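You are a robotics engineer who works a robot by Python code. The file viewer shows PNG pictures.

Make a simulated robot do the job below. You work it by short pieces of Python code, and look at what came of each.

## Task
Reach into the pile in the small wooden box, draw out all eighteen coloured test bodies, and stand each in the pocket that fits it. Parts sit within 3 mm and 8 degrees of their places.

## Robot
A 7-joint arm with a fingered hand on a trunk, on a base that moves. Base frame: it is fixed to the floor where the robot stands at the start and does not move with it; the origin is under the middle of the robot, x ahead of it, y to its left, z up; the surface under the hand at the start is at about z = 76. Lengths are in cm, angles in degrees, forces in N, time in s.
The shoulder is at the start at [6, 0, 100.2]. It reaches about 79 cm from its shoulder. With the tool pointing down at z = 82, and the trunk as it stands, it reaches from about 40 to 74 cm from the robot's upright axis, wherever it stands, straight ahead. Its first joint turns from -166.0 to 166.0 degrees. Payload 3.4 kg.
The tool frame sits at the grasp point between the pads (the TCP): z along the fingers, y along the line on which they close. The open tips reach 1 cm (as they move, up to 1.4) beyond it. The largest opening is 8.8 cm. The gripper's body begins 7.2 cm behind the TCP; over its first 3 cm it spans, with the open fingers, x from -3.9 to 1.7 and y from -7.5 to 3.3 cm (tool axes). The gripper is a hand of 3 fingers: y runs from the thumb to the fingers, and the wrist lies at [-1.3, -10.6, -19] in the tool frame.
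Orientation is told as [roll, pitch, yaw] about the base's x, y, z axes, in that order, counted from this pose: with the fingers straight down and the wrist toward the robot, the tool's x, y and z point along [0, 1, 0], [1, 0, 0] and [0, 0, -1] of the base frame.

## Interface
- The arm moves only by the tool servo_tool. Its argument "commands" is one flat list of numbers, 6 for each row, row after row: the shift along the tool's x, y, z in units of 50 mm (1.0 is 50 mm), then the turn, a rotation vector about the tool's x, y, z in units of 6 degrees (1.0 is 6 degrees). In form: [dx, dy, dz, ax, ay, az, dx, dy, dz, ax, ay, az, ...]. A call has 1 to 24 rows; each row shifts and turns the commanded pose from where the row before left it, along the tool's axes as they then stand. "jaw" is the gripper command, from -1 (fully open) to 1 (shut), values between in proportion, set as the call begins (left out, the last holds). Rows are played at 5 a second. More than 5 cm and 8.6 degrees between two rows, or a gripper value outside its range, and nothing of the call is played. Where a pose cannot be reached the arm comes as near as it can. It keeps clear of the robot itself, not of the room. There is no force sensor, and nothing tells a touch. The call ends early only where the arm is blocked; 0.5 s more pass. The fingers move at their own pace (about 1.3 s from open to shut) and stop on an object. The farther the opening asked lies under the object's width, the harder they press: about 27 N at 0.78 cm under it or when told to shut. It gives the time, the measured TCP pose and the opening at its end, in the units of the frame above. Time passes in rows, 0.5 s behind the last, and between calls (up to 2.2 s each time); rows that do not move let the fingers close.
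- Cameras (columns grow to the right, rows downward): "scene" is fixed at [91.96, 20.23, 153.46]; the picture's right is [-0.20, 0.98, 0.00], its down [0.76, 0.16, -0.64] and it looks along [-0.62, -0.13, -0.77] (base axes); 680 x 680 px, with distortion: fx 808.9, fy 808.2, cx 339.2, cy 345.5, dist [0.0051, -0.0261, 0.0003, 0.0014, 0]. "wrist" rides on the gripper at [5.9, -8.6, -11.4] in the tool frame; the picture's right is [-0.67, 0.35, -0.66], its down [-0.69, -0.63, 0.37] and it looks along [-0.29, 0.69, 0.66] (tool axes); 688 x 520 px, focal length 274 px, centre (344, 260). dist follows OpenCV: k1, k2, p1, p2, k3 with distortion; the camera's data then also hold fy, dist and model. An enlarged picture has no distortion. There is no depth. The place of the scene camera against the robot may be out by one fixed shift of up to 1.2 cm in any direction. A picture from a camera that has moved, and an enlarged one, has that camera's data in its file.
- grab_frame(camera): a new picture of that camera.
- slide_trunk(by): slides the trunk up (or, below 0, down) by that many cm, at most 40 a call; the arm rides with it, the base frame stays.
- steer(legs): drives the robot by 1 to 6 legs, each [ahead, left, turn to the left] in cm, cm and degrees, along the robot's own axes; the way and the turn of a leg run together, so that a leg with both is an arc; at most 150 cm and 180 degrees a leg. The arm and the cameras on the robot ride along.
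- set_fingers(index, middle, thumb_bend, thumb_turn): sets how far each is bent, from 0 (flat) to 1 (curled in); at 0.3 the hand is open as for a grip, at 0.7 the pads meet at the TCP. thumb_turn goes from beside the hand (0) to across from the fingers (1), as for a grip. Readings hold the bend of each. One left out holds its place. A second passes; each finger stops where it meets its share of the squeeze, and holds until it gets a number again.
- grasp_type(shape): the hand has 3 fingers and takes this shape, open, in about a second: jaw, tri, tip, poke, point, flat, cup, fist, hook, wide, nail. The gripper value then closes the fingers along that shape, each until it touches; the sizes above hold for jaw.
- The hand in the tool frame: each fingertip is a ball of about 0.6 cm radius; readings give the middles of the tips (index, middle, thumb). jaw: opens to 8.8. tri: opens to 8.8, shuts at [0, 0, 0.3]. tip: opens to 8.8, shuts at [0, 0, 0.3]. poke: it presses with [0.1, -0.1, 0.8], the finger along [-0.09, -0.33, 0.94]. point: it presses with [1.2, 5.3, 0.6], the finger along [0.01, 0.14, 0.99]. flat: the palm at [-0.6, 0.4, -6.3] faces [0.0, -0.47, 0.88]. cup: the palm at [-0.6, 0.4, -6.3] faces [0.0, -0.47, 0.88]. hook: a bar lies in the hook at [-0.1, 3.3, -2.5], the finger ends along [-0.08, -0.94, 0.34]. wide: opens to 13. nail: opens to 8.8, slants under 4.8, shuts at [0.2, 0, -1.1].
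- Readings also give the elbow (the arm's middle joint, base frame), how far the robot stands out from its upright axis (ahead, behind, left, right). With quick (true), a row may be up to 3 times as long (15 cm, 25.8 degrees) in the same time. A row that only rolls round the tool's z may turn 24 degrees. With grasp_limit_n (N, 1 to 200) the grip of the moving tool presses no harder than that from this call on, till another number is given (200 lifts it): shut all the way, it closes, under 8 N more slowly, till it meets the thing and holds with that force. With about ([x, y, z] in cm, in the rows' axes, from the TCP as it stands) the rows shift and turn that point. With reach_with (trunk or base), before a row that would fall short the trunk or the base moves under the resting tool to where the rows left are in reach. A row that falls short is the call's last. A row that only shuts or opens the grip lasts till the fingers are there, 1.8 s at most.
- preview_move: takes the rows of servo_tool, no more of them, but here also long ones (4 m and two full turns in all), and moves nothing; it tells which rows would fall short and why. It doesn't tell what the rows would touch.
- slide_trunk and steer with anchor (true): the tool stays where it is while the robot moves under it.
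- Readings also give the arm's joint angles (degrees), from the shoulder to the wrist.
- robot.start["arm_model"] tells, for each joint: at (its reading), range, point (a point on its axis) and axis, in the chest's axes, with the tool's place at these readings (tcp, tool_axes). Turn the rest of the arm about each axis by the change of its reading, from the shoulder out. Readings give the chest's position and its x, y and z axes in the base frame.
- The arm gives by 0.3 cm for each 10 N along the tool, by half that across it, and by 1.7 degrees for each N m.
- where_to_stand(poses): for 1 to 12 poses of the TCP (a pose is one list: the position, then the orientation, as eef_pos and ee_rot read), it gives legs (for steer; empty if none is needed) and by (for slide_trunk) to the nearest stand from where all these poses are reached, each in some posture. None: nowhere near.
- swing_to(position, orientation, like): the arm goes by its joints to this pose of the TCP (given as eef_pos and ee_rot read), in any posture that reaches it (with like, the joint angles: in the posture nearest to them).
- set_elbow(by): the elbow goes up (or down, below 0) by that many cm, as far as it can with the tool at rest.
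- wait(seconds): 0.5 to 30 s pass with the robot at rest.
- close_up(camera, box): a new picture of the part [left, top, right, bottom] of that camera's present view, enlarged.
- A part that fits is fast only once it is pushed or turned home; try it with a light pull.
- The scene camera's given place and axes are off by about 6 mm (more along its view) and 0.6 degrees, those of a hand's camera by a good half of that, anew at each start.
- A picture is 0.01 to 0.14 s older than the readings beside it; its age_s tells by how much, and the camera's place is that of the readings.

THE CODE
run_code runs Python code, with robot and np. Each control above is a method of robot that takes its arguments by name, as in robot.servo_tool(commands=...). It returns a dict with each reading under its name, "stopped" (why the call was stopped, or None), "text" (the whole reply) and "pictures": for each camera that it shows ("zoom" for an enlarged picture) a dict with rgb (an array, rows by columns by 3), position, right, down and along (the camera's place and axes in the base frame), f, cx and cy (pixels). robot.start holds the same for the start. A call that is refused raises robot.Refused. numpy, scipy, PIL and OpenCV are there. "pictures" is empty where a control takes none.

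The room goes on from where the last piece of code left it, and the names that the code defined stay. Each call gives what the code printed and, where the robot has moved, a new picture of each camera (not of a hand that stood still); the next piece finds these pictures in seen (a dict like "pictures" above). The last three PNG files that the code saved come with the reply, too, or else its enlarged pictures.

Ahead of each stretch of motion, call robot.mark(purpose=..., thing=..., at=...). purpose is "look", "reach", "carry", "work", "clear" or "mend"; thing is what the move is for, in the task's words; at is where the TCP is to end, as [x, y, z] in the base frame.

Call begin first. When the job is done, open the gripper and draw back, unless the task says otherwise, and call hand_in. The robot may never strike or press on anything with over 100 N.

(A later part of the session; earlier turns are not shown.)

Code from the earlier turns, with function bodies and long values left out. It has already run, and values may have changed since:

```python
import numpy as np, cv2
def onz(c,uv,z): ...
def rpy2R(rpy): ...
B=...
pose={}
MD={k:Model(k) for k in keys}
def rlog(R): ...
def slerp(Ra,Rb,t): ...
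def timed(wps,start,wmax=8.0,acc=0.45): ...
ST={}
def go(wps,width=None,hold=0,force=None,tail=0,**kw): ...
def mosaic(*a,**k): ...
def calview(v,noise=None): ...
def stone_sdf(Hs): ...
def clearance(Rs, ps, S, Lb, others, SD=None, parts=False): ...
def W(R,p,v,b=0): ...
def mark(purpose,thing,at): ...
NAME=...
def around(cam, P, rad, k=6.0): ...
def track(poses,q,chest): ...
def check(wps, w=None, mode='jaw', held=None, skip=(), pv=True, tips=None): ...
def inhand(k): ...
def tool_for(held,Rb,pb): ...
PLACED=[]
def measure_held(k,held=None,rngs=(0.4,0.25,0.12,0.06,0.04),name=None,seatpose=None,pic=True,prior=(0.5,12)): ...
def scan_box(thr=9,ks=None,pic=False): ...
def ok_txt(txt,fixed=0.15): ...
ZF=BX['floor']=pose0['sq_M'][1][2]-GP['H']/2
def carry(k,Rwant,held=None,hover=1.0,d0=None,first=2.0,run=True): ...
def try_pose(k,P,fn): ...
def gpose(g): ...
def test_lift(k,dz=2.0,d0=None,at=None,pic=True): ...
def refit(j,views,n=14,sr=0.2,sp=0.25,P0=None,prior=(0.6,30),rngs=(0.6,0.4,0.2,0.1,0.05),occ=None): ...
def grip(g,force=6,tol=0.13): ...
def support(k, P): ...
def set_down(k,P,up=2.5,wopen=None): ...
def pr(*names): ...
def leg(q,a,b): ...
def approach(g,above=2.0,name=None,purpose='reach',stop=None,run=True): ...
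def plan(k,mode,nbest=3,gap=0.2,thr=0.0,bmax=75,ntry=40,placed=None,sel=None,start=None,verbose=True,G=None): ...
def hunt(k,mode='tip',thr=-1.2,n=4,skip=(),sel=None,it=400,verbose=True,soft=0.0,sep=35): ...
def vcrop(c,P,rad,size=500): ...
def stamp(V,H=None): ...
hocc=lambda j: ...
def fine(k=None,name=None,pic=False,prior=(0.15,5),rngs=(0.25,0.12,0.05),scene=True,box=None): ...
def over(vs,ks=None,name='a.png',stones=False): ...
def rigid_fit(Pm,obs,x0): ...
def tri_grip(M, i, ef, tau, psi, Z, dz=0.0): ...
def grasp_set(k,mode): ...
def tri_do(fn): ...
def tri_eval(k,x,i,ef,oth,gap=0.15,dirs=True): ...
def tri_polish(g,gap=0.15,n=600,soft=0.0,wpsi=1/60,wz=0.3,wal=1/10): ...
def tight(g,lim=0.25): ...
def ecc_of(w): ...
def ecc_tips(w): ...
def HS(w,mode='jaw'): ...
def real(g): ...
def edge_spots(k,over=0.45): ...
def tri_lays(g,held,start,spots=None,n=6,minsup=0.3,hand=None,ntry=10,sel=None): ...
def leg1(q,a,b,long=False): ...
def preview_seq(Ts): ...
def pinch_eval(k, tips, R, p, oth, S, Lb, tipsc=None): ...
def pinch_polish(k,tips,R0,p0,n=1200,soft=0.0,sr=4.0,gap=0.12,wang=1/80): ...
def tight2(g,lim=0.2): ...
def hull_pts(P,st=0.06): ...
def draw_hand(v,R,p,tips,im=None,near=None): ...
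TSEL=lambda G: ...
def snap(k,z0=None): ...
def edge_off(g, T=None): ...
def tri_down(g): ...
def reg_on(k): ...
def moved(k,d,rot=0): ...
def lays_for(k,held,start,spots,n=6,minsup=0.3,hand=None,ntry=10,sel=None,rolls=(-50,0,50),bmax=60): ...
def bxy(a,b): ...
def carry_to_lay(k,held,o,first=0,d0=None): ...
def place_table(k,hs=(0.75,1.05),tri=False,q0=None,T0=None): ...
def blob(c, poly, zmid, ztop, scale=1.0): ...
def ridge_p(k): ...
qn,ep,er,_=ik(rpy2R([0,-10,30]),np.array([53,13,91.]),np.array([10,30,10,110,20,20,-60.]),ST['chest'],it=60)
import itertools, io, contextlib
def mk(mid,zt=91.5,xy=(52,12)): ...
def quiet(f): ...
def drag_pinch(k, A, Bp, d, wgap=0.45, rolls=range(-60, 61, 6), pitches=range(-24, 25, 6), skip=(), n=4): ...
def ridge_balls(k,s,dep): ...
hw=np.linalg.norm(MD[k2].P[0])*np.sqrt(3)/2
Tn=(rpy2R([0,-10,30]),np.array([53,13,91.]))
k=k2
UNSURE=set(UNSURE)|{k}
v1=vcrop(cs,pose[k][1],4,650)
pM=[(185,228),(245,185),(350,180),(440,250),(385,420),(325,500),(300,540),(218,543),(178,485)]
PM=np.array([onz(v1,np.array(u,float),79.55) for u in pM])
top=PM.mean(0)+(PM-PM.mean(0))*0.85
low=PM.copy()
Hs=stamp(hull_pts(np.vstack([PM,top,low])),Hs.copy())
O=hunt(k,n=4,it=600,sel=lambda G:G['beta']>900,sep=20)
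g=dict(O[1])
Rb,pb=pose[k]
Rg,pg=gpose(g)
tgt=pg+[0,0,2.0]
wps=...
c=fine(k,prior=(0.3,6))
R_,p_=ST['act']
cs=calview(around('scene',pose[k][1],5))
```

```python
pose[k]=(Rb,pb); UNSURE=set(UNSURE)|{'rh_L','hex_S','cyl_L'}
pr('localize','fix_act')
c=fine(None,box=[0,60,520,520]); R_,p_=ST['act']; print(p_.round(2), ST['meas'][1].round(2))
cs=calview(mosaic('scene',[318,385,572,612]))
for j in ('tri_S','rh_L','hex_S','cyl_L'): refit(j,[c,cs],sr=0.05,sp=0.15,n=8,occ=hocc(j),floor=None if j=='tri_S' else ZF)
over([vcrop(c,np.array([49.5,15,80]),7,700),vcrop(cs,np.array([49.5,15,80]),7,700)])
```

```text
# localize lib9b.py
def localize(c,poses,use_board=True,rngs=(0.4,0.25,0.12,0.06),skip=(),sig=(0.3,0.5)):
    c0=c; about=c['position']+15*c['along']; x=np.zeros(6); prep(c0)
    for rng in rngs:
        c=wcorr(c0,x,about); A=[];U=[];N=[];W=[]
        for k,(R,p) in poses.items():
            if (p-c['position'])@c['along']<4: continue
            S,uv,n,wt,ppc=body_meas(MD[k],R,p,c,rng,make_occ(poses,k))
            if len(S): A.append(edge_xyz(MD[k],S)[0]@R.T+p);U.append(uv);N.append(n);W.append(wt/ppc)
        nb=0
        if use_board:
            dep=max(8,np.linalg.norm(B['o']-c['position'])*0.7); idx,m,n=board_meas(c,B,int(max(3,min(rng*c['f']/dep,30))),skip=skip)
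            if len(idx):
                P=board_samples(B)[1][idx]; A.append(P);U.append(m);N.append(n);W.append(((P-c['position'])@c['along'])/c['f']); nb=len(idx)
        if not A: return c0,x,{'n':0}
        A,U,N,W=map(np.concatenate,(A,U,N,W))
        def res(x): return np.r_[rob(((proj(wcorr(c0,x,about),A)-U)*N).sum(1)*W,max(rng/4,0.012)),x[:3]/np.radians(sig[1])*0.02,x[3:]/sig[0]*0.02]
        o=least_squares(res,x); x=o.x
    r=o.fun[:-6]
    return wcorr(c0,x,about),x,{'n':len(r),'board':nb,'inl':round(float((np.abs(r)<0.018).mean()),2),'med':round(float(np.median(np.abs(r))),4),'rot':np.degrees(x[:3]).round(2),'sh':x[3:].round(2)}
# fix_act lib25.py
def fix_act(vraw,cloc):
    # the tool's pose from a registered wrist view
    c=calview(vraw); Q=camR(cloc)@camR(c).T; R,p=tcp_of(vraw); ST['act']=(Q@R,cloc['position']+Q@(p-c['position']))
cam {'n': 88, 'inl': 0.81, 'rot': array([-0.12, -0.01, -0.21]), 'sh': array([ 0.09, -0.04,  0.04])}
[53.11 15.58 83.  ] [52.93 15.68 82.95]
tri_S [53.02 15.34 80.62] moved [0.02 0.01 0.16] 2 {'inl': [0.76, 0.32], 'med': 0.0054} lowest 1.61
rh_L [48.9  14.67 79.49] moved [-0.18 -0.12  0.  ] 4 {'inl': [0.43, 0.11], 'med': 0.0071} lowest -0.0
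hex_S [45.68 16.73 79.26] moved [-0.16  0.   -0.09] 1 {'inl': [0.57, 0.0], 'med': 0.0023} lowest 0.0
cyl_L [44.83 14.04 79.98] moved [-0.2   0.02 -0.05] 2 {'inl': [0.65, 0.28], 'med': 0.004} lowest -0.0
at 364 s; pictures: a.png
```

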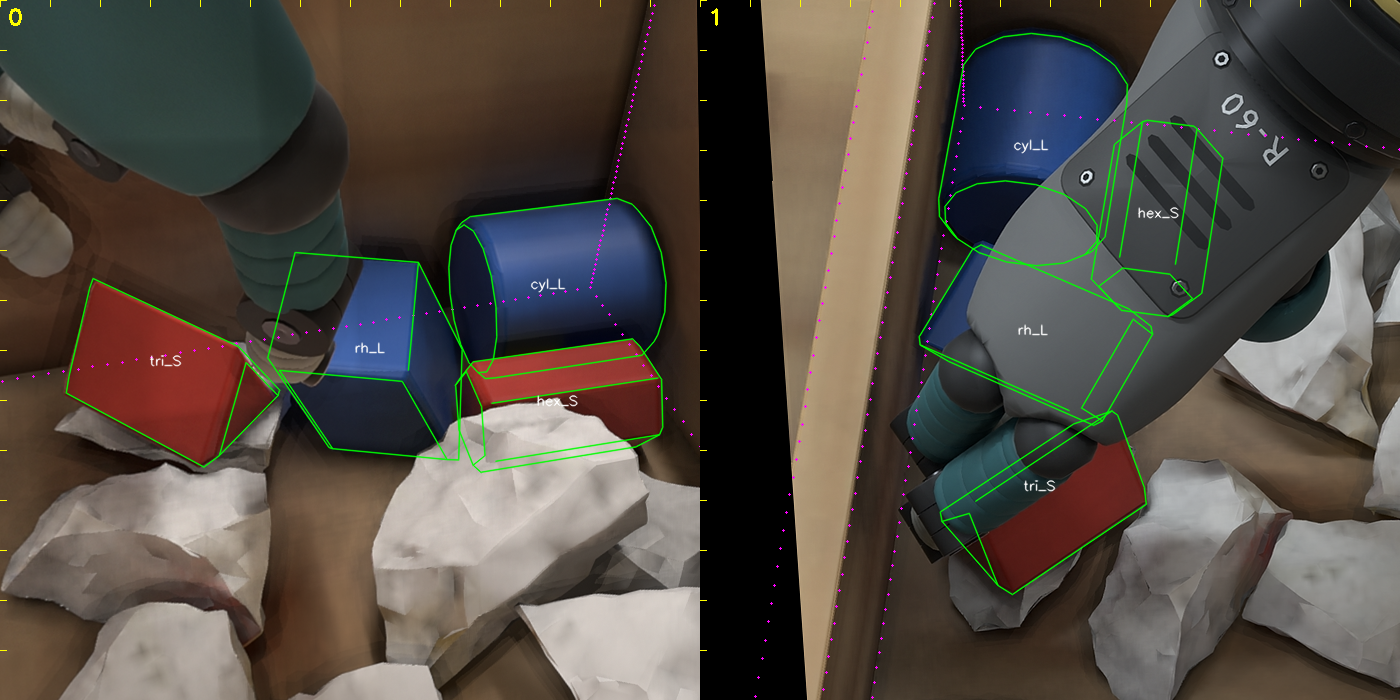

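```python
UNSURE=set(); tight(g,0.35)
r=grip(g,force=6)
held=test_lift(k,1.8,d0=(0,0.15,1),at=(42.6,-6.3,80.5))
```

```text
3 [ 0.3  3.6 -1.8  0.8] [56.19 13.56 82.88] st 2.55 fix 0.34 rh_L 4.34
   3 [ 0.2  3.5 -1.3  0.7] [55.95 13.49 82.36] st 2.05 fix 0.30 rh_L 3.96
   3 [ 0.2  3.4 -0.7  0.7] [55.71 13.42 81.84] st 1.56 fix 0.25 rh_L 3.59
room [0.25 0.75 0.49]
3 rows t 366.2  at [52.87 15.57 81.21] [-16.0, -1.4, -43.3] w 3.96 | act-cmd [ 0.12  0.32 -0.14] [-0.45 -0.11 -0.38] q [-73, 82, -79, 77, 40, 64, 48] chest 100.41
cam {'n': 166, 'inl': 0.95, 'rot': array([-0.04, -0.17, -0.34]), 'sh': array([ 0.22, -0.12, -0.07])}
tri_S moved [0.01 0.   0.01] [-0.2  1.3 -0.6] {'inl': [0.51, 0.21], 'med': 0.0119}
reached (tool axes) [ 0.02  0.02 -0.01]
1 rows t 367.4  at [52.86 15.56 81.21] [-16.0, -1.4, -43.3] w 3.27 | act-cmd [ 0.11  0.32 -0.14] [-0.45 -0.1  -0.37] q [-73, 82, -79, 77, 40, 64, 48] chest 100.4
planned 3.58 [[0.0, 2.18, 0.31], [-0.71, -0.26, -4.5], [0.01, -2.18, 0.17]]
cam {'n': 166, 'inl': 0.95, 'rot': array([-0.05, -0.19, -0.34]), 'sh': array([ 0.19, -0.12, -0.04])}
tri_S moved [-0.07  0.1   0.04] [ 1.   0.9 -0.4] {'inl': [0.53, 0.23], 'med': 0.0071}
2 rows t 368.3  at [52.93 15.77 82.92] [-16.0, -1.4, -43.3] w 3.17 | act-cmd [ 0.19  0.26 -0.21] [-0.38 -0.15 -0.33] q [-73, 80, -80, 77, 39, 66, 47] chest 100.4
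[[0.0, 2.18, 0.31], [-0.78, -0.21, -4.86], [-0.02, -2.23, 0.35]]
cam {'n': 270, 'inl': 0.88, 'rot': array([-0.11, -0.13, -0.34]), 'sh': array([ 0.14, -0.24, -0.07])}
tri_S moved [ 0.13 -0.17 -0.03] [-1.2 -0.6  0.9] {'inl': [0.47, 0.27], 'med': 0.0078}
slip [ 0.02 -0.05 -0.05] [-1.4 -0.5 -0.9]
at 368 s; pictures: scene, wrist, a.png
```

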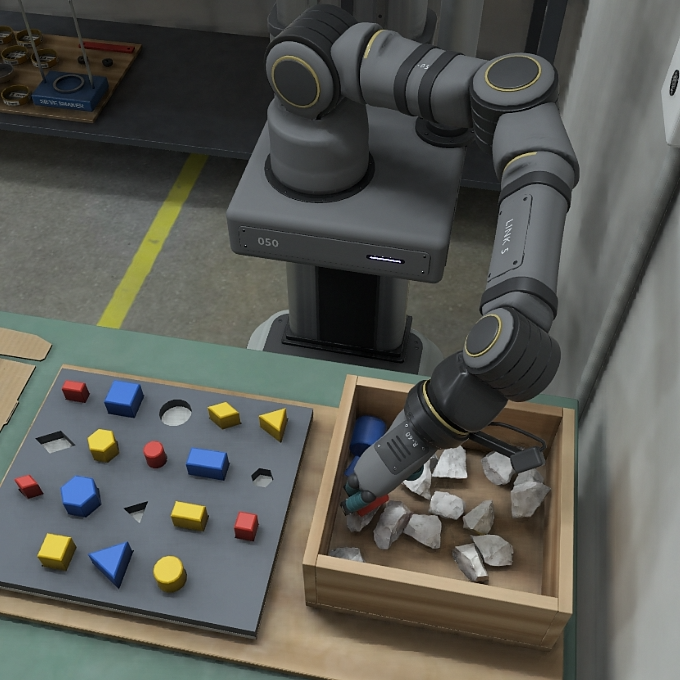

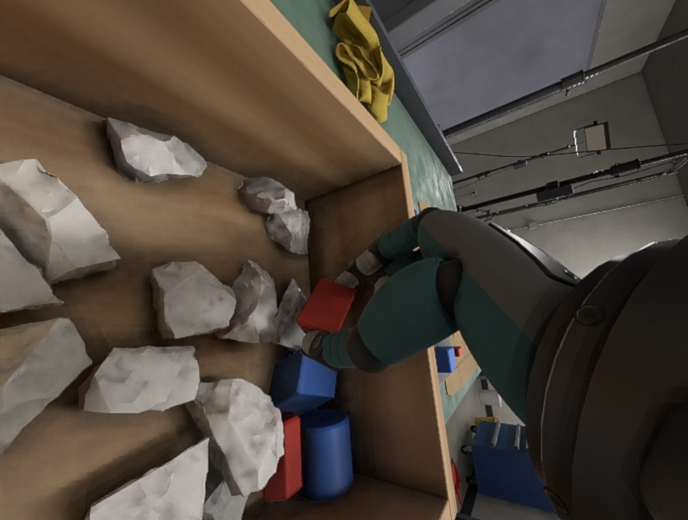

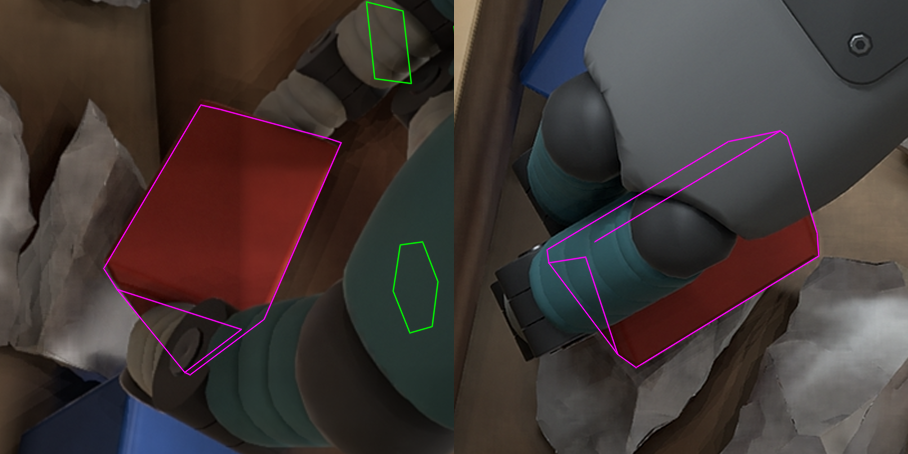

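```python
cM=ST['wview']
sp=[(tuple(bxy(-12.75-0.45+hw,b)[:2]),B['yaw']+90) for b in (-1.5,0,1.5,3,9)]
L=lays_for(k,held,(ST['q'],ST['act']),sp,n=4); print(); L2=lays_for(k,held,(qn,Tn),sp,n=4)
```

```text
[42.6 -4.8] lay [-16.  -1. -88.] sup 0.6 total 0.32 tri_S tip cost -0.10 cl 0.49 al 0 cv 0 mg 0.75/1.16 beta 53 h 0.90 w 2.01 lift 0.1 pick [ -37   29 -178] place [ 53  -1 -91]
      [-66.  80. -81. 104.  42.  69.  58.] [-30.  68. -73. 102.  70. 102.  92.] [-71. 102. -80. 114. 107.  24.  63.]
[42.6 -6.3] lay [-16.  -1. -88.] sup 0.6 total 0.34 tri_S tip cost -0.08 cl 0.49 al 0 cv 0 mg 1.05/1.16 beta 53 h 1.20 w 2.01 lift 0.1 pick [ -37   29 -178] place [ 53  -1 -91]
      [-64.  80. -81. 105.  41.  68.  56.] [-27.  69. -72. 101.  69. 102.  91.] [-70. 101. -79. 114. 107.  23.  62.]
[42.6 -6.3] lay [-16.  -1.  92.] sup 0.6 total 2.33 tri_S tip cost 0.71 cl 0.49 al 0 cv 0 mg 0.75/1.16 beta -38 h 0.90 w 2.01 lift 0.1 pick [ 53 -31  -1] place [-38  -1  91]
      [ -97.  -56. -113.  114.  -14.   45. -113.] [ -76.  -82. -126.  118.   36.   37. -102.] [-112.  -70. -115.   90.  -11.   38. -130.]
[42.6 -4.8] lay [-16.  -1.  92.] sup 0.6 total 2.38 tri_S tip cost 0.75 cl 0.49 al 0 cv 0 mg 1.05/1.16 beta -38 h 1.20 w 2.01 lift 0.1 pick [ 53 -31  -1] place [-38  -1  91]
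      [ -98.  -55. -113.  116.  -13.   43. -112.] [ -77.  -82. -126.  120.   40.   35. -106.] [-112.  -70. -117.   89.   -9.   37. -132.]

[42.6 -6.3] lay [-16.  -1.  92.] sup 0.6 total 0.06 tri_S tip cost -0.77 cl 0.49 al 0 cv 0 mg 0.75/1.16 beta -38 h 0.90 w 2.01 lift 0.1 pick [ 53 -31  -1] place [-38  -1  91]
      [  67.   38.   45.  114.   21.   46. -139.] [  85.   63.   36.  118.   68.   55. -121.] [  57.   56.   45.   90.   25.   40. -154.]
[42.6 -4.8] lay [-16.  -1.  92.] sup 0.6 total 0.08 tri_S tip cost -0.75 cl 0.49 al 0 cv 0 mg 1.05/1.16 beta -38 h 1.20 w 2.01 lift 0.1 pick [ 53 -31  -1] place [-38  -1  91]
      [  66.   37.   46.  116.   22.   44. -139.] [  85.   64.   38.  120.   70.   53. -124.] [  57.   57.   45.   89.   25.   39. -154.]
[42.6 -4.8] lay [-16.  -1. -88.] sup 0.6 total 0.53 tri_S tip cost -0.75 cl 0.49 al 0 cv 0 mg 1.05/1.16 beta 38 h 1.20 w 2.01 lift 0.1 pick [ -52   29 -178] place [ 38  -1 -91]
      [-56.  54. -59. 104.   8.  59.  82.] [ -9.  57. -48.  93.  54.  97.  90.] [-58.  69. -66. 108.  39.  14.  93.]
[42.6 -6.3] lay [-16.  -1. -88.] sup 0.6 total 0.54 tri_S tip cost -0.74 cl 0.49 al 0 cv 0 mg 0.75/1.16 beta 38 h 0.90 w 2.01 lift 0.1 pick [ -52   29 -178] place [ 38  -1 -91]
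      [-53.  53. -58. 105.   6.  57.  82.] [ -6.  57. -47.  90.  53.  98.  90.] [-58.  68. -66. 108.  37.  14.  94.]
at 368 s; pictures: none, as the robot has not moved
```

```python
o=L2[0]; T=o[2]; R_,p_=ST['act']; res=[]
def mk(mid,zt=90.5,xy=(51,10)):
    Rm=rpy2R(mid)
    return [W(R_,p_+[-0.2,0.5,2.5],2.0,1),W(slerp(R_,Rm,0.2),np.r_[p_[:2]+[-0.5,0.8],zt-1],4.0,3),W(Rm,np.r_[xy,zt+0.5],4.6,4),W(slerp(Rm,T[0],0.85),np.r_[T[1][:2]+[1,3],zt-3],4.6,4),W(T[0],T[1]+[0,0,2.2],3.5,1.0),W(T[0],T[1]+[0,0,0.7],1.5)]
for mid in itertools.product((-16,0,12),(0,-10,-20),(10,25,40)):
    wps=mk(mid); ps=timed(wps,ST['cmd'],wmax=8); Q,worst,ac=track(ps,ST['q'],ST['chest'])
    res.append((worst>0.15,round(np.abs(np.diff(Q,axis=0)).sum()+5*len(ps)),mid,len(ps),np.abs(np.diff(Q,axis=0)).max().round(1),Q[-1].round(),round(ac,1)))
res.sort(key=lambda r:r[:2])
for r_ in res[:8]: print(r_)
```

```text
(np.False_, 668, (12, 0, 40), 21, np.float64(13.8), array([  -7.,   34.,  -39.,  114.,   66.,   73., -168.]), np.float64(4.0))
(np.False_, 679, (12, 0, 25), 21, np.float64(15.0), array([  -8.,   34.,  -41.,  114.,   66.,   74., -168.]), np.float64(4.0))
(np.False_, 687, (0, 0, 40), 21, np.float64(14.0), array([  -6.,   33.,  -39.,  114.,   65.,   73., -168.]), np.float64(4.0))
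(np.False_, 706, (0, 0, 25), 21, np.float64(15.8), array([  -8.,   34.,  -41.,  114.,   66.,   73., -168.]), np.float64(4.0))
(np.False_, 708, (12, 0, 10), 21, np.float64(17.3), array([  -9.,   35.,  -43.,  114.,   67.,   74., -169.]), np.float64(4.0))
(np.False_, 726, (0, 0, 10), 20, np.float64(18.2), array([  -9.,   35.,  -42.,  114.,   67.,   74., -169.]), np.float64(4.0))
(np.False_, 739, (12, -10, 40), 22, np.float64(17.9), array([  -7.,   34.,  -39.,  114.,   65.,   73., -168.]), np.float64(4.0))
(np.False_, 750, (-16, 0, 40), 20, np.float64(20.2), array([  -5.,   33.,  -37.,  114.,   64.,   72., -168.]), np.float64(4.0))
at 368 s; pictures: none, as the robot has not moved
```

```python
wps=mk((12,0,40)); txt=check(wps,held=held); ps=timed(wps,ST['cmd'],wmax=8); Q,worst,ac=track(ps,ST['q'],ST['chest'])
P=o[1]
G=try_pose(k,P,lambda:tri_do(lambda:plan(k,'tip',gap=0.2,thr=0.12,bmax=60,start=(Q[-1],T),sel=lambda G:(np.abs(G['tau'])<1)&(G['mg']>0.7))))
g2=o[3]; preview_seq([(rpy2R([12,0,40]),np.array([51,10,88.])),T,(g2['R'],g2['p']),(g2['Rp'],g2['pp'])])
```

```text
rows 21 hand: fixed 0.43@0% bodies 1.53@0% stones 2.00@0% | body (after 4 cm): [0.82 1.61 9.  ] | ik 0.01 arm 4.0 q [-7, 34, -39, 114, 66, 73, -168] | every row is in reach
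tri_S tip cost -0.15 cl 0.49 al 0 cv 0 mg 1.05/1.16 beta -38 h 1.20 w 2.01 lift 0.1 pick [ 53 -31  -1] place [-38  -1 -29]
      [  20.   57.  -25.  118.  108.  102. -123.] [ -23.   52.  -19.   83.  129.  -48. -116.]
tri_S tip cost -0.09 cl 0.49 al 0 cv 0 mg 0.75/1.16 beta -38 h 0.90 w 2.01 lift 0.1 pick [ 53 -31  -1] place [-38  -1  91]
      [  21.   58.  -26.  118.  108.  102. -123.] [ -23.   82.  -76.   90.  127.  102. -169.]
tri_S tip cost 0.13 cl 0.44 al 0 cv 0 mg 1.05/1.16 beta -38 h 1.20 w 2.01 lift 0.1 pick [ 52  29 179] place [-38  -1  31]
      [ -53.   56.  -49.  101.    5.   65. -143.] [ -37.   47.  -50.  113.  142.   28. -166.]
15 chain: every row is in reach
at 368 s; pictures: scene, wrist
```

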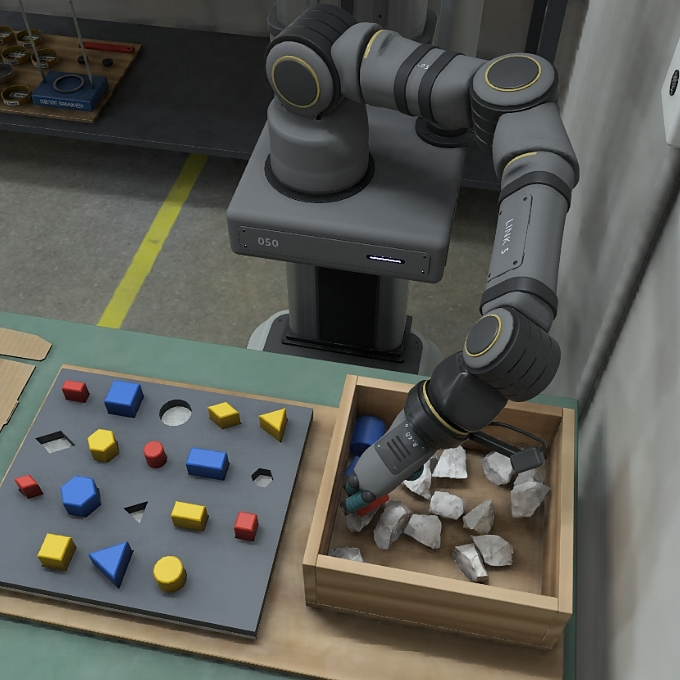

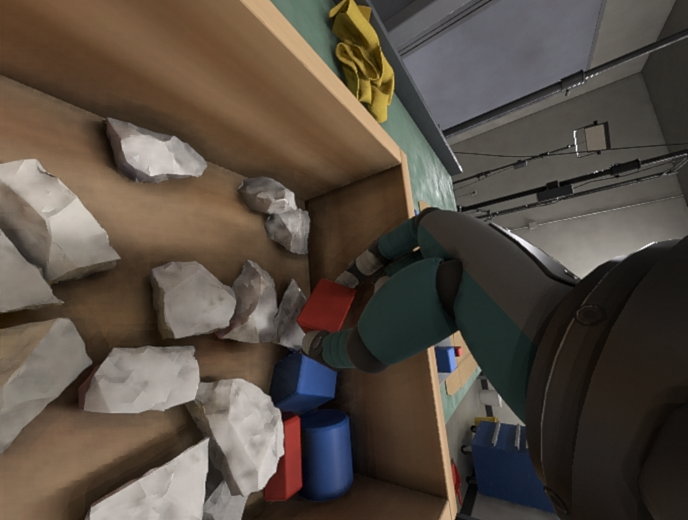

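```python
assert ok_txt(txt,0.0); mark('carry',NAME[k],T[1]); r=go(wps); print(r['fingertips'])
assert r['width']>2.5
measure_held(k,held); print('off',(pose[k][1]-P[1]).round(2),np.degrees(rlog(pose[k][0]@P[0].T)).round(1))
Rt_,pt_=tool_for(inhand(k),*P); placed={j:pose[j] for j in PLACED}
print(clearance(Rt_[None],pt_[None],*HS(4.4,'tip'),placed,None,parts=True)[0].round(2), support(k,P))
```

```text
21 rows t 373.2  at [42.09 -5.87 81.38] [-15.2, -1.5, 92.0] w 3.15 | act-cmd [-0.11  0.31 -0.  ] [-0.03  0.16 -0.38] q [-10, 36, -43, 114, 68, 75, -169] chest 100.4
[[0.0, 2.18, 0.31], [-0.78, -0.21, -4.86], [0.09, -2.1, 0.3]]
cam {'n': 365, 'inl': 0.76, 'rot': array([-0.26, -0.05,  0.02]), 'sh': array([ 0.11, -0.02, -0.02])} body {'inl': [0.69, 0.77], 'med': 0.0089}
off [-0.32  0.38  0.8 ] [ 1.9  3.9 -0.4]
[0.31 1.72 9.  ] 0.5801526434805453
at 373 s; pictures: scene, wrist, a.png
```

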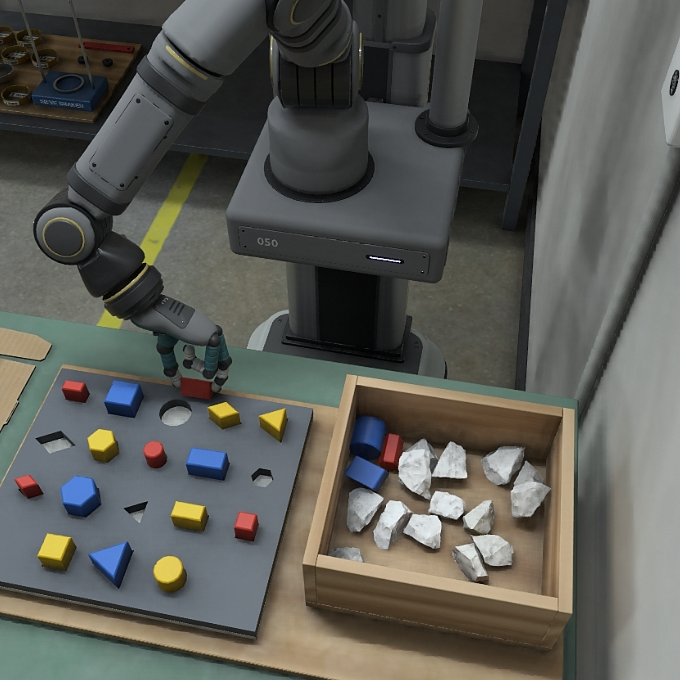

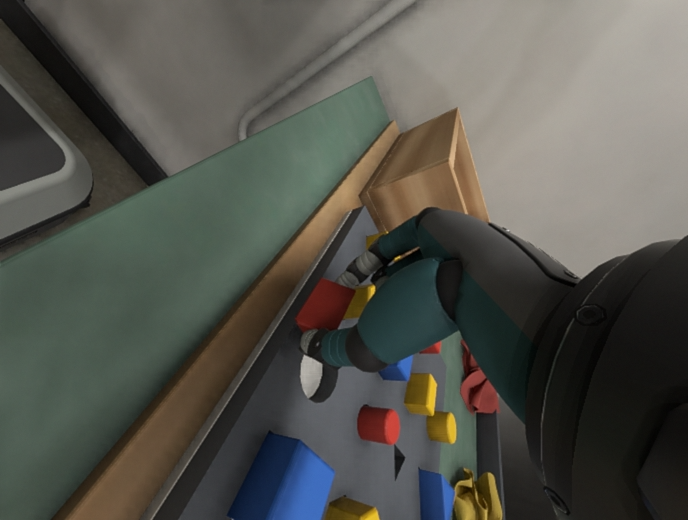

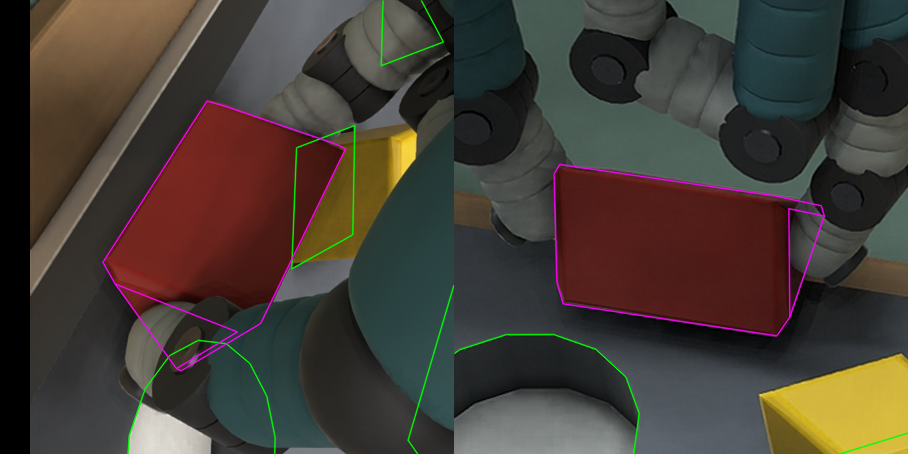

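```python
set_down(k,P,up=2.0,wopen=4.4)
c=fine(k,prior=(0.3,8),pic=True); snap(k); print((pose[k][1]-P[1]).round(2),support(k,pose[k]))
G=tri_do(lambda:plan(k,'tip',nbest=5,gap=0.2,thr=0.12,bmax=60,sel=lambda G:(np.abs(G['tau'])<1)&(G['mg']>0.7)))
```

```text
3 rows t 374.4  at [42.56 -6.29 80.53] [-19.2, 0.5, 92.4] w 3.21 | act-cmd [ 0.09  0.25 -0.02] [-0.06  0.15 -0.14] q [-1, 31, -32, 116, 65, 66, -172] chest 100.37
rows 2 hand: fixed 0.27@0% bodies 1.58@0% stones 9.00@0% | ik 0.01 arm 4.1 q [1, 27, -31, 116, 61, 67, -169]
4 rows t 376.7  at [42.43 -6.31 82.58] [-19.1, 0.5, 92.3] w 4.38 | act-cmd [-0.04  0.24  0.02] [-0.01  0.23 -0.3 ] q [-2, 28, -33, 117, 62, 67, -169] chest 100.36
cam {'n': 367, 'inl': 0.89, 'rot': array([-0.17, -0.12,  0.06]), 'sh': array([-0.02,  0.06, -0.14])}
tri_S moved [0.13 0.04 0.01] [ 0.6 -2.1  1.5] {'inl': [0.78, 0.69], 'med': 0.006}
snap [ 0.    0.   -0.01] 2.2
[0.13 0.04 0.  ] 0.7222038681413778
tri_S tip cost 0.36 cl 0.34 al 0 cv 0 mg 1.05/1.16 beta -38 h 1.20 w 2.01 lift 0.1 pick [ 53 -31   0] place [-38  -1  91]
      [  23.   57.  -22.  116.  105.  100. -123.] [  38.   48.   17.   89.   55.   49. -170.]
tri_S tip cost 0.42 cl 0.38 al 0 cv 0 mg 0.75/1.16 beta -53 h 0.90 w 2.01 lift 0.1 pick [  37   29 -179] place [-53  -1  32]
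      [ -44.   41.  -39.  109.   -3.   56. -150.] [  44.   49.   46.  117.   26.  -47. -111.]
tri_S tip cost 0.55 cl 0.34 al 0 cv 0 mg 1.05/1.16 beta -38 h 1.20 w 2.01 lift 0.1 pick [ 53 -31   0] place [-38  -1 -29]
      [  23.   57.  -22.  116.  105.  100. -123.] [ -19.   51.  -15.   82.  125.  -50. -115.]
tri_S tip cost 0.81 cl 0.38 al 0 cv 0 mg 0.75/1.16 beta -38 h 0.90 w 2.01 lift 0.1 pick [  52   29 -179] place [-38  -1  31]
      [ -48.   52.  -41.  101.   -3.   64. -137.] [ -35.   45.  -47.  113.  143.   27. -169.]
tri_S tip cost 1.48 cl 0.33 al 0 cv 0 mg 0.75/1.16 beta -53 h 0.90 w 2.01 lift 0.9 pick [ 38 -31   1] place [-53  -1  92]
      [  18.   48.  -26.  127.  113.   91. -133.] [ -28.  101.  -86.   98.  159.  112. -170.]
at 377 s; pictures: scene, wrist, a.png
```

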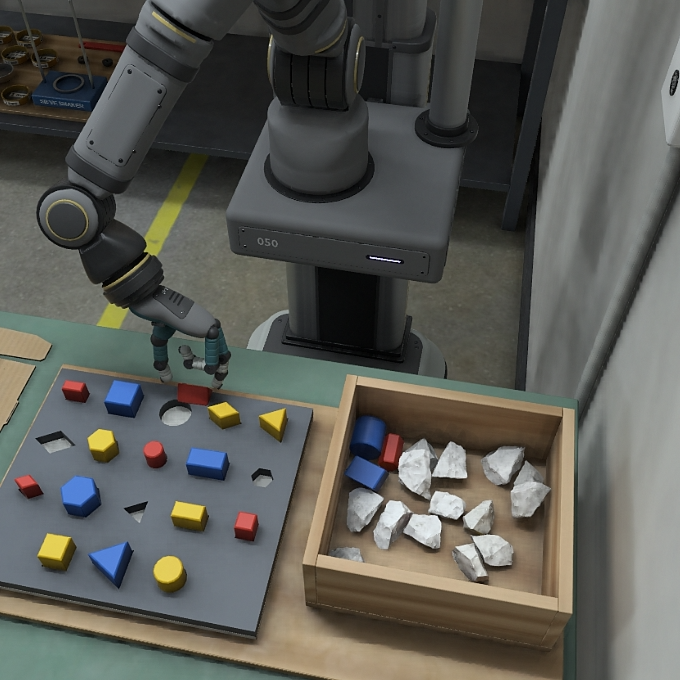

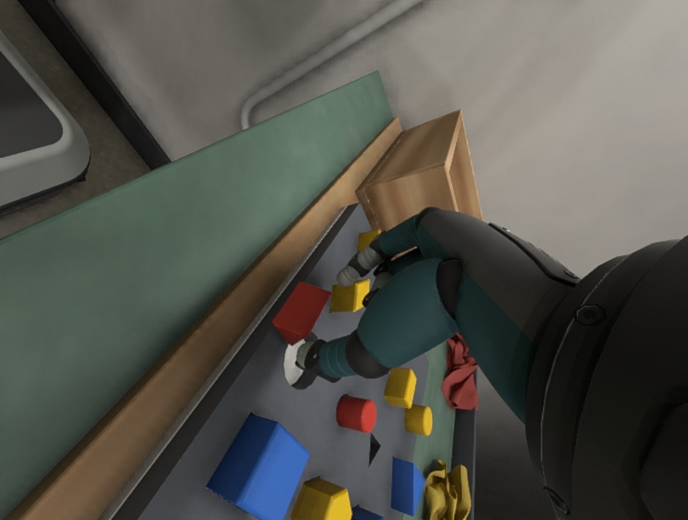

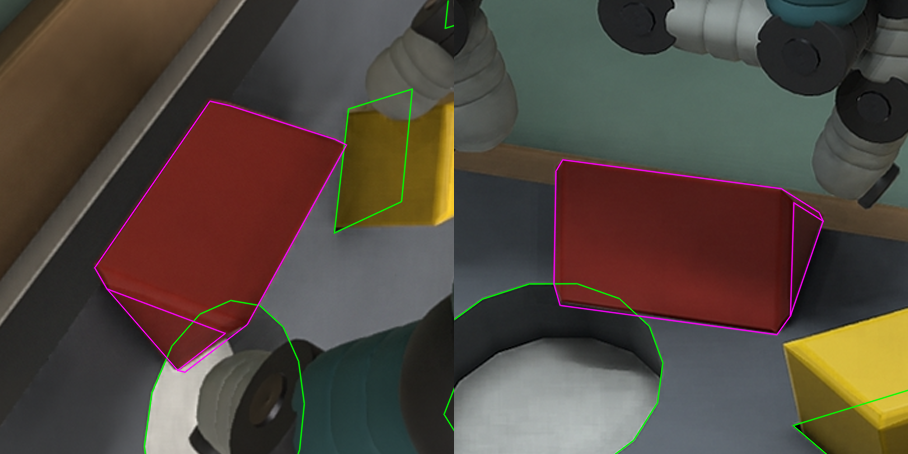

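```python
cbox=scan_box()
g=G[0]; preview_seq([(g['R'],g['p']),(g['Rp'],g['pp'])]); preview_seq([(g['R'],g['p']),(G[2]['Rp'],G[2]['pp'])])
approach(g); c=fine(k,prior=(0.15,4),pic=True); snap(k); print(ST['r']['fingertips']); reg_on(k); print(edge_off(g,gpose(g)))
```

```text
moved: [('rh_L', 0.09), ('cyl_L', 0.06), ('hex_S', 0.05)]
9 chain: every row is in reach
9 chain: every row is in reach
low path 0.5 room 0.93
rows 15 hand: fixed 1.84@38% bodies 0.19@0% stones 9.00@0% | ik 0.02 arm 3.9 q [27, 52, -21, 119, 101, 99, -122] | every row is in reach
15 rows t 380.1  at [41.5  -7.04 81.84] [53.1, -30.7, 0.7] w 2.58 | act-cmd [0.07 0.31 0.09] [-0.32 -0.04 -0.02] q [28, 52, -20, 119, 101, 97, -123] chest 100.34
cam {'n': 257, 'inl': 0.87, 'rot': array([-0.09,  0.08, -0.31]), 'sh': array([-0.13, -0.13, -0.15])}
tri_S moved [-0.01 -0.01  0.  ] [ 0.4 -2.  -0.8] {'inl': [0.3, 0.61], 'med': 0.0046}
snap [ 0.  0. -0.] 2.0
[[0.02, 1.81, 0.34], [-0.73, -0.26, -3.95], [-0.07, -1.93, 0.24]]
hand moved by [ 0.17 -0.02 -0.05] {'inl': [0.52], 'med': 0.0018}
edge ball off -0.042, face ball -0.02, gaps 0.28 0.23, along -0.56 -0.56
[-0.02 -0.    0.04]
at 380 s; pictures: scene, wrist, a.png
```

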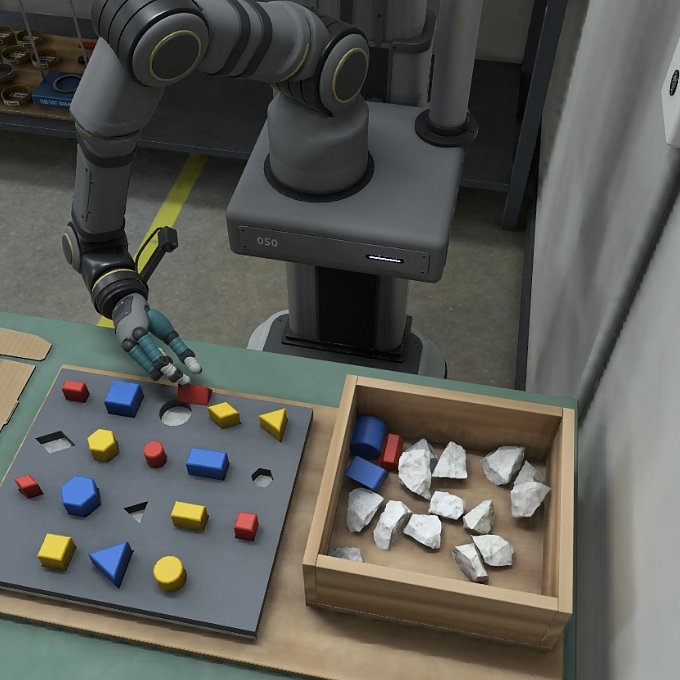

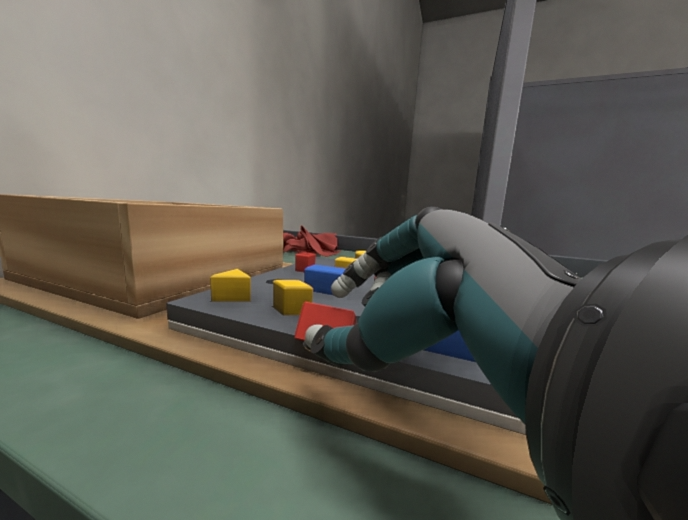

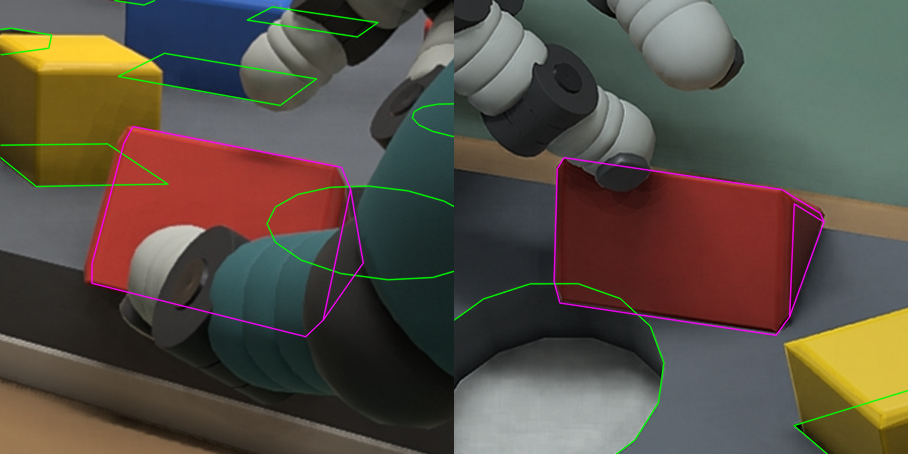

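```python
tri_down(g); snap(k); reg_on(k); d=edge_off(g); print(d.round(2))
```

```text
edge ball off -0.042, face ball -0.02, gaps 0.28 0.23, along -0.56 -0.56
3 rows t 381.1  at [42.34 -7.11 80.08] [53.7, -30.5, -0.5] w 2.58 | act-cmd [0.11 0.09 0.01] [ 0.02  0.04 -0.1 ] q [28, 55, -18, 117, 103, 97, -124] chest 100.34
cam {'n': 296, 'inl': 0.9, 'rot': array([ 0.03,  0.08, -0.18]), 'sh': array([-0.18,  0.03, -0.1 ])}
tri_S moved [-0.03  0.02  0.02] [ 0.3 -0.1 -0.3] {'inl': [0.56, 0.54], 'med': 0.0106}
edge ball off 0.120, face ball 0.10, gaps 0.40 0.10, along -0.61 -0.60
snap [ 0.    0.   -0.02] 0.3
hand moved by [ 0.11  0.02 -0.04] {'inl': [0.79], 'med': 0.0043}
edge ball off 0.023, face ball 0.03, gaps 0.31 0.19, along -0.60 -0.59
[ 0.01  0.   -0.02]
at 381 s; pictures: scene, wrist, a.png
```

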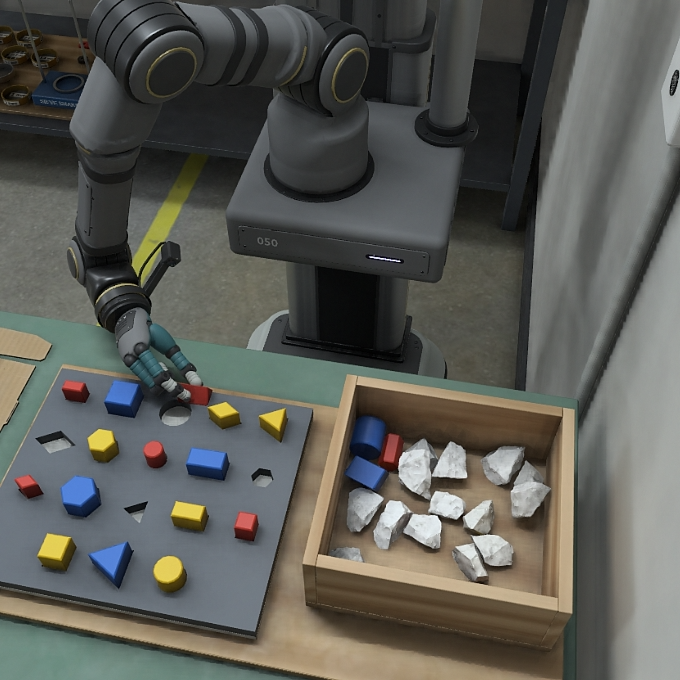

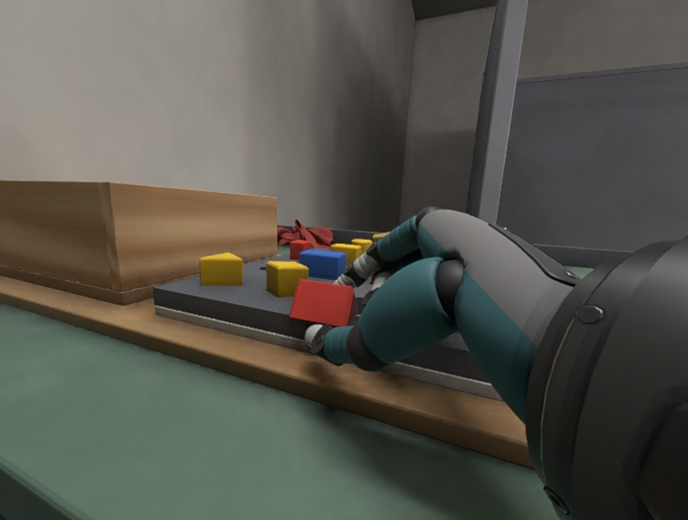

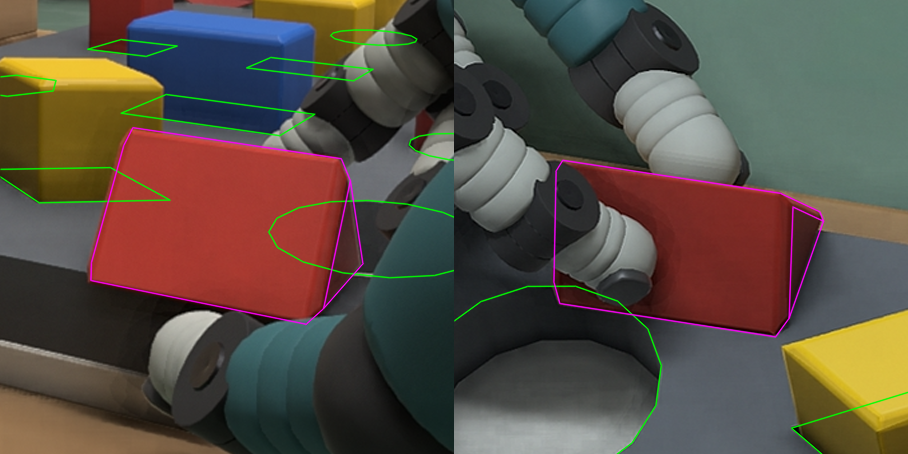

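```python
r=go([],hold=1,width=0.0,force=4.5); print(r['fingertips'])
held=test_lift(k,1.2)
```

```text
1 rows t 382.4  at [42.33 -7.11 80.04] [53.7, -30.5, -0.5] w 1.81 | act-cmd [ 0.1   0.1  -0.02] [-0.01  0.04 -0.11] q [28, 55, -18, 117, 103, 97, -124] chest 100.34
[[-0.02, 1.49, 0.33], [-0.69, -0.31, -4.49], [-0.01, -1.41, 0.26]]
cam {'n': 305, 'inl': 0.93, 'rot': array([ 0.03,  0.08, -0.16]), 'sh': array([-0.14,  0.04, -0.13])}
tri_S moved [-0.15  0.03  0.02] [ 0.6 -0.4 -1.6] {'inl': [0.67, 0.47], 'med': 0.0091}
2 rows t 383.3  at [42.28 -7.05 81.05] [53.6, -30.5, -0.5] w 1.77 | act-cmd [ 0.05  0.15 -0.22] [ 0.05  0.13 -0.24] q [27, 53, -20, 118, 103, 97, -123] chest 100.29
[[-0.02, 1.49, 0.33], [-0.7, -0.31, -4.6], [-0.01, -1.41, 0.26]]
cam {'n': 277, 'inl': 0.89, 'rot': array([-0.09, -0.02, -0.15]), 'sh': array([-0.13, -0.01, -0.06])}
tri_S moved [-0.11 -0.01 -0.09] [ 0.1 -0.9 -0.9] {'inl': [0.75, 0.65], 'med': 0.0087}
slip [-0.02 -0.01  0.02] [-1.1 -0.2 -0.3]
at 383 s; pictures: scene, wrist, a.png
```

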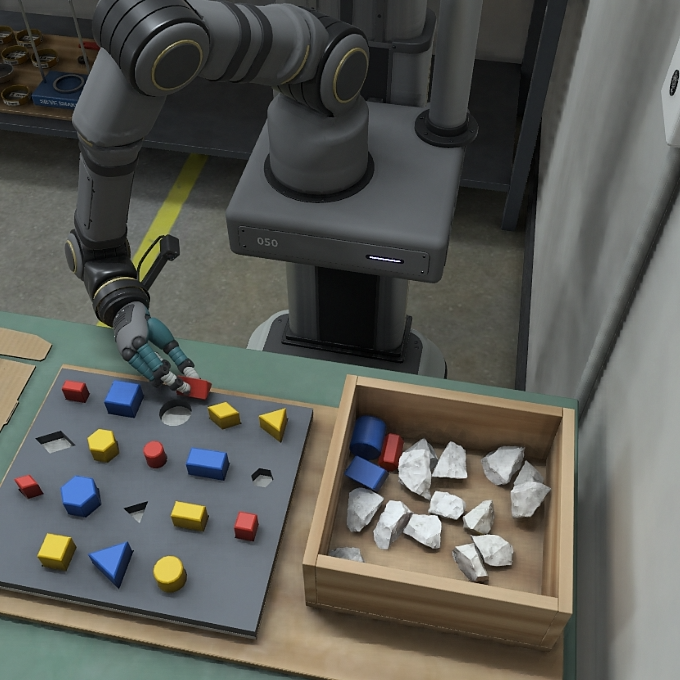

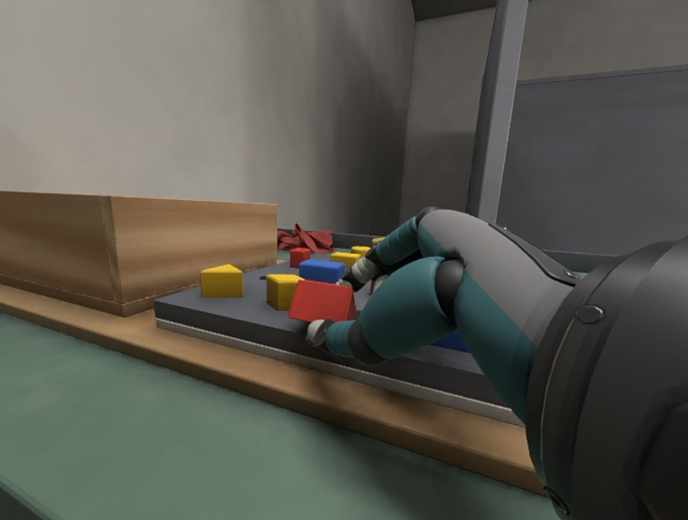

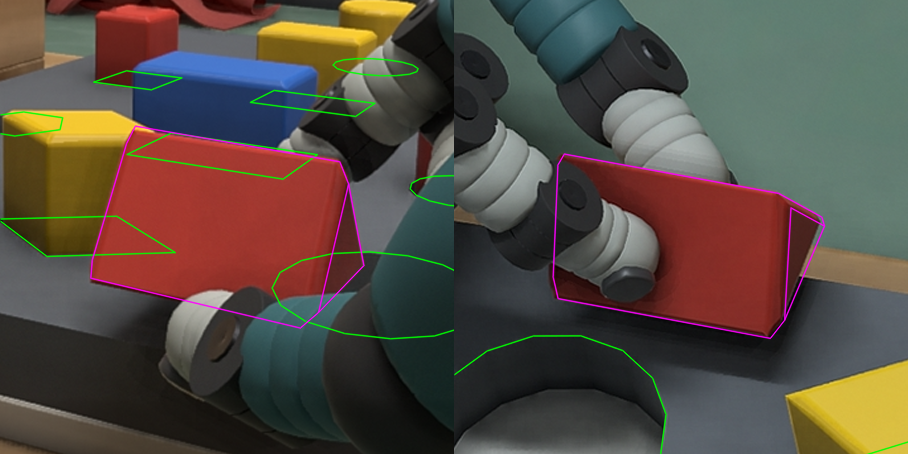

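```python
for Rw in (g['Rp'],G[2]['Rp']):
    wps=carry(k,Rw,held,first=1.5,run=False); ps=timed(wps,ST['cmd'],wmax=8); Q,worst,ac=track(ps,ST['q'],ST['chest']); print(np.round(Q[::3]))
```

```text
path height 88 room 2.34
rows 16 hand: fixed 0.58@0% bodies 1.70@0% stones 9.00@0% | body (after 4 cm): [1.15 2.56 9.  ] | ik 0.03 arm 3.9 q [24, 41, 0, 90, 64, 55, -170] | every row is in reach
[[  26.   51.  -20.  119.  102.   97. -121.]
 [  19.   41.  -25.  114.   97.   93. -124.]
 [  14.   39.  -27.  106.   91.   88. -135.]
 [   8.   38.  -30.  100.   85.   83. -148.]
 [   3.   38.  -31.   95.   80.   74. -163.]
 [  24.   41.   -0.   90.   64.   55. -170.]]
path height 88 room 2.23
rows 16 hand: fixed 0.58@0% bodies 1.70@0% stones 9.00@0% | body (after 4 cm): [1.02 2.56 9.  ] | ik 0.03 arm 3.9 q [-51, 82, -81, 80, 40, 49, 8] | every row is in reach
[[  26.   50.  -20.  120.  102.   97. -121.]
 [  10.   27.  -30.  129.  106.   71. -112.]
 [  -6.   12.  -31.  130.  104.   32. -104.]
 [ -48.   23.  -61.  121.   60.   11.  -46.]
 [ -59.   64.  -80.  100.   45.   35.   -9.]
 [ -51.   82.  -81.   80.   40.   49.    8.]]
at 383 s; pictures: scene, wrist
```

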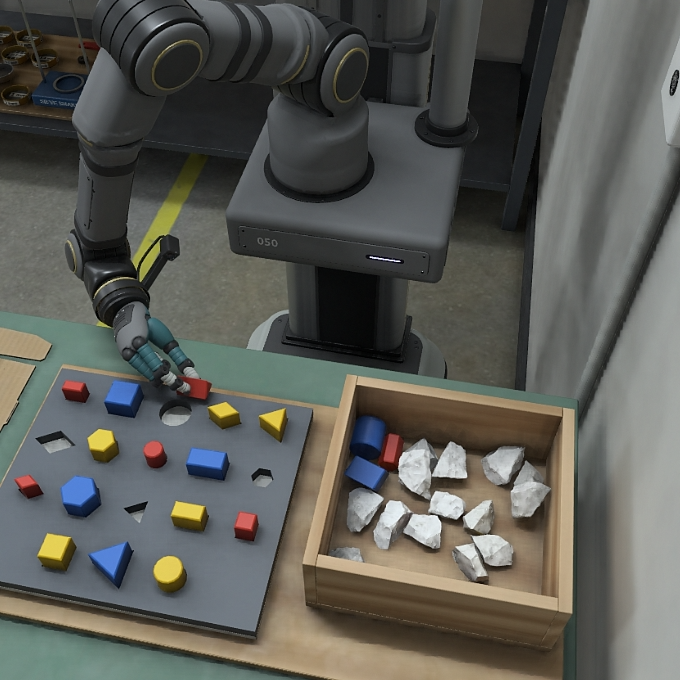

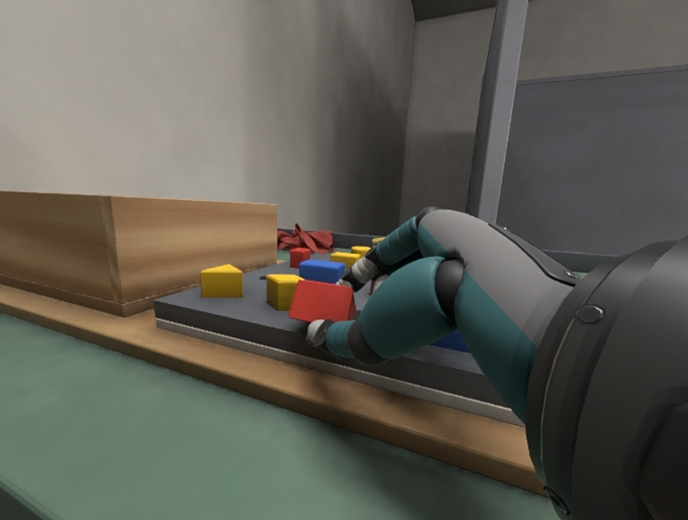

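```python
held=carry(k,g['Rp'],held,first=1.5)
```

```text
path height 88 room 2.34
rows 16 hand: fixed 0.58@0% bodies 1.70@0% stones 9.00@0% | body (after 4 cm): [1.15 2.56 9.  ] | ik 0.03 arm 3.9 q [24, 41, 0, 90, 64, 55, -170] | every row is in reach
16 rows t 387.1  at [57.84 -7.89 83.19] [-36.5, 1.1, 89.8] w 1.74 | act-cmd [ 0.19  0.07 -0.06] [-0.37  0.27 -0.52] q [14, 42, -13, 91, 72, 59, -172] chest 100.37
[[-0.02, 1.49, 0.33], [-0.7, -0.31, -4.6], [0.06, -1.49, 0.24]]
cam {'n': 536, 'inl': 0.77, 'rot': array([ 0.18,  0.11, -0.01]), 'sh': array([-0.19,  0.12, -0.06])} body {'inl': [0.81, 0.68], 'med': 0.0033}
off seat [array([0.03, 0.03, 2.53]), array([-1.43,  0.05, -5.78])]
at 387 s; pictures: scene, wrist, a.png
```

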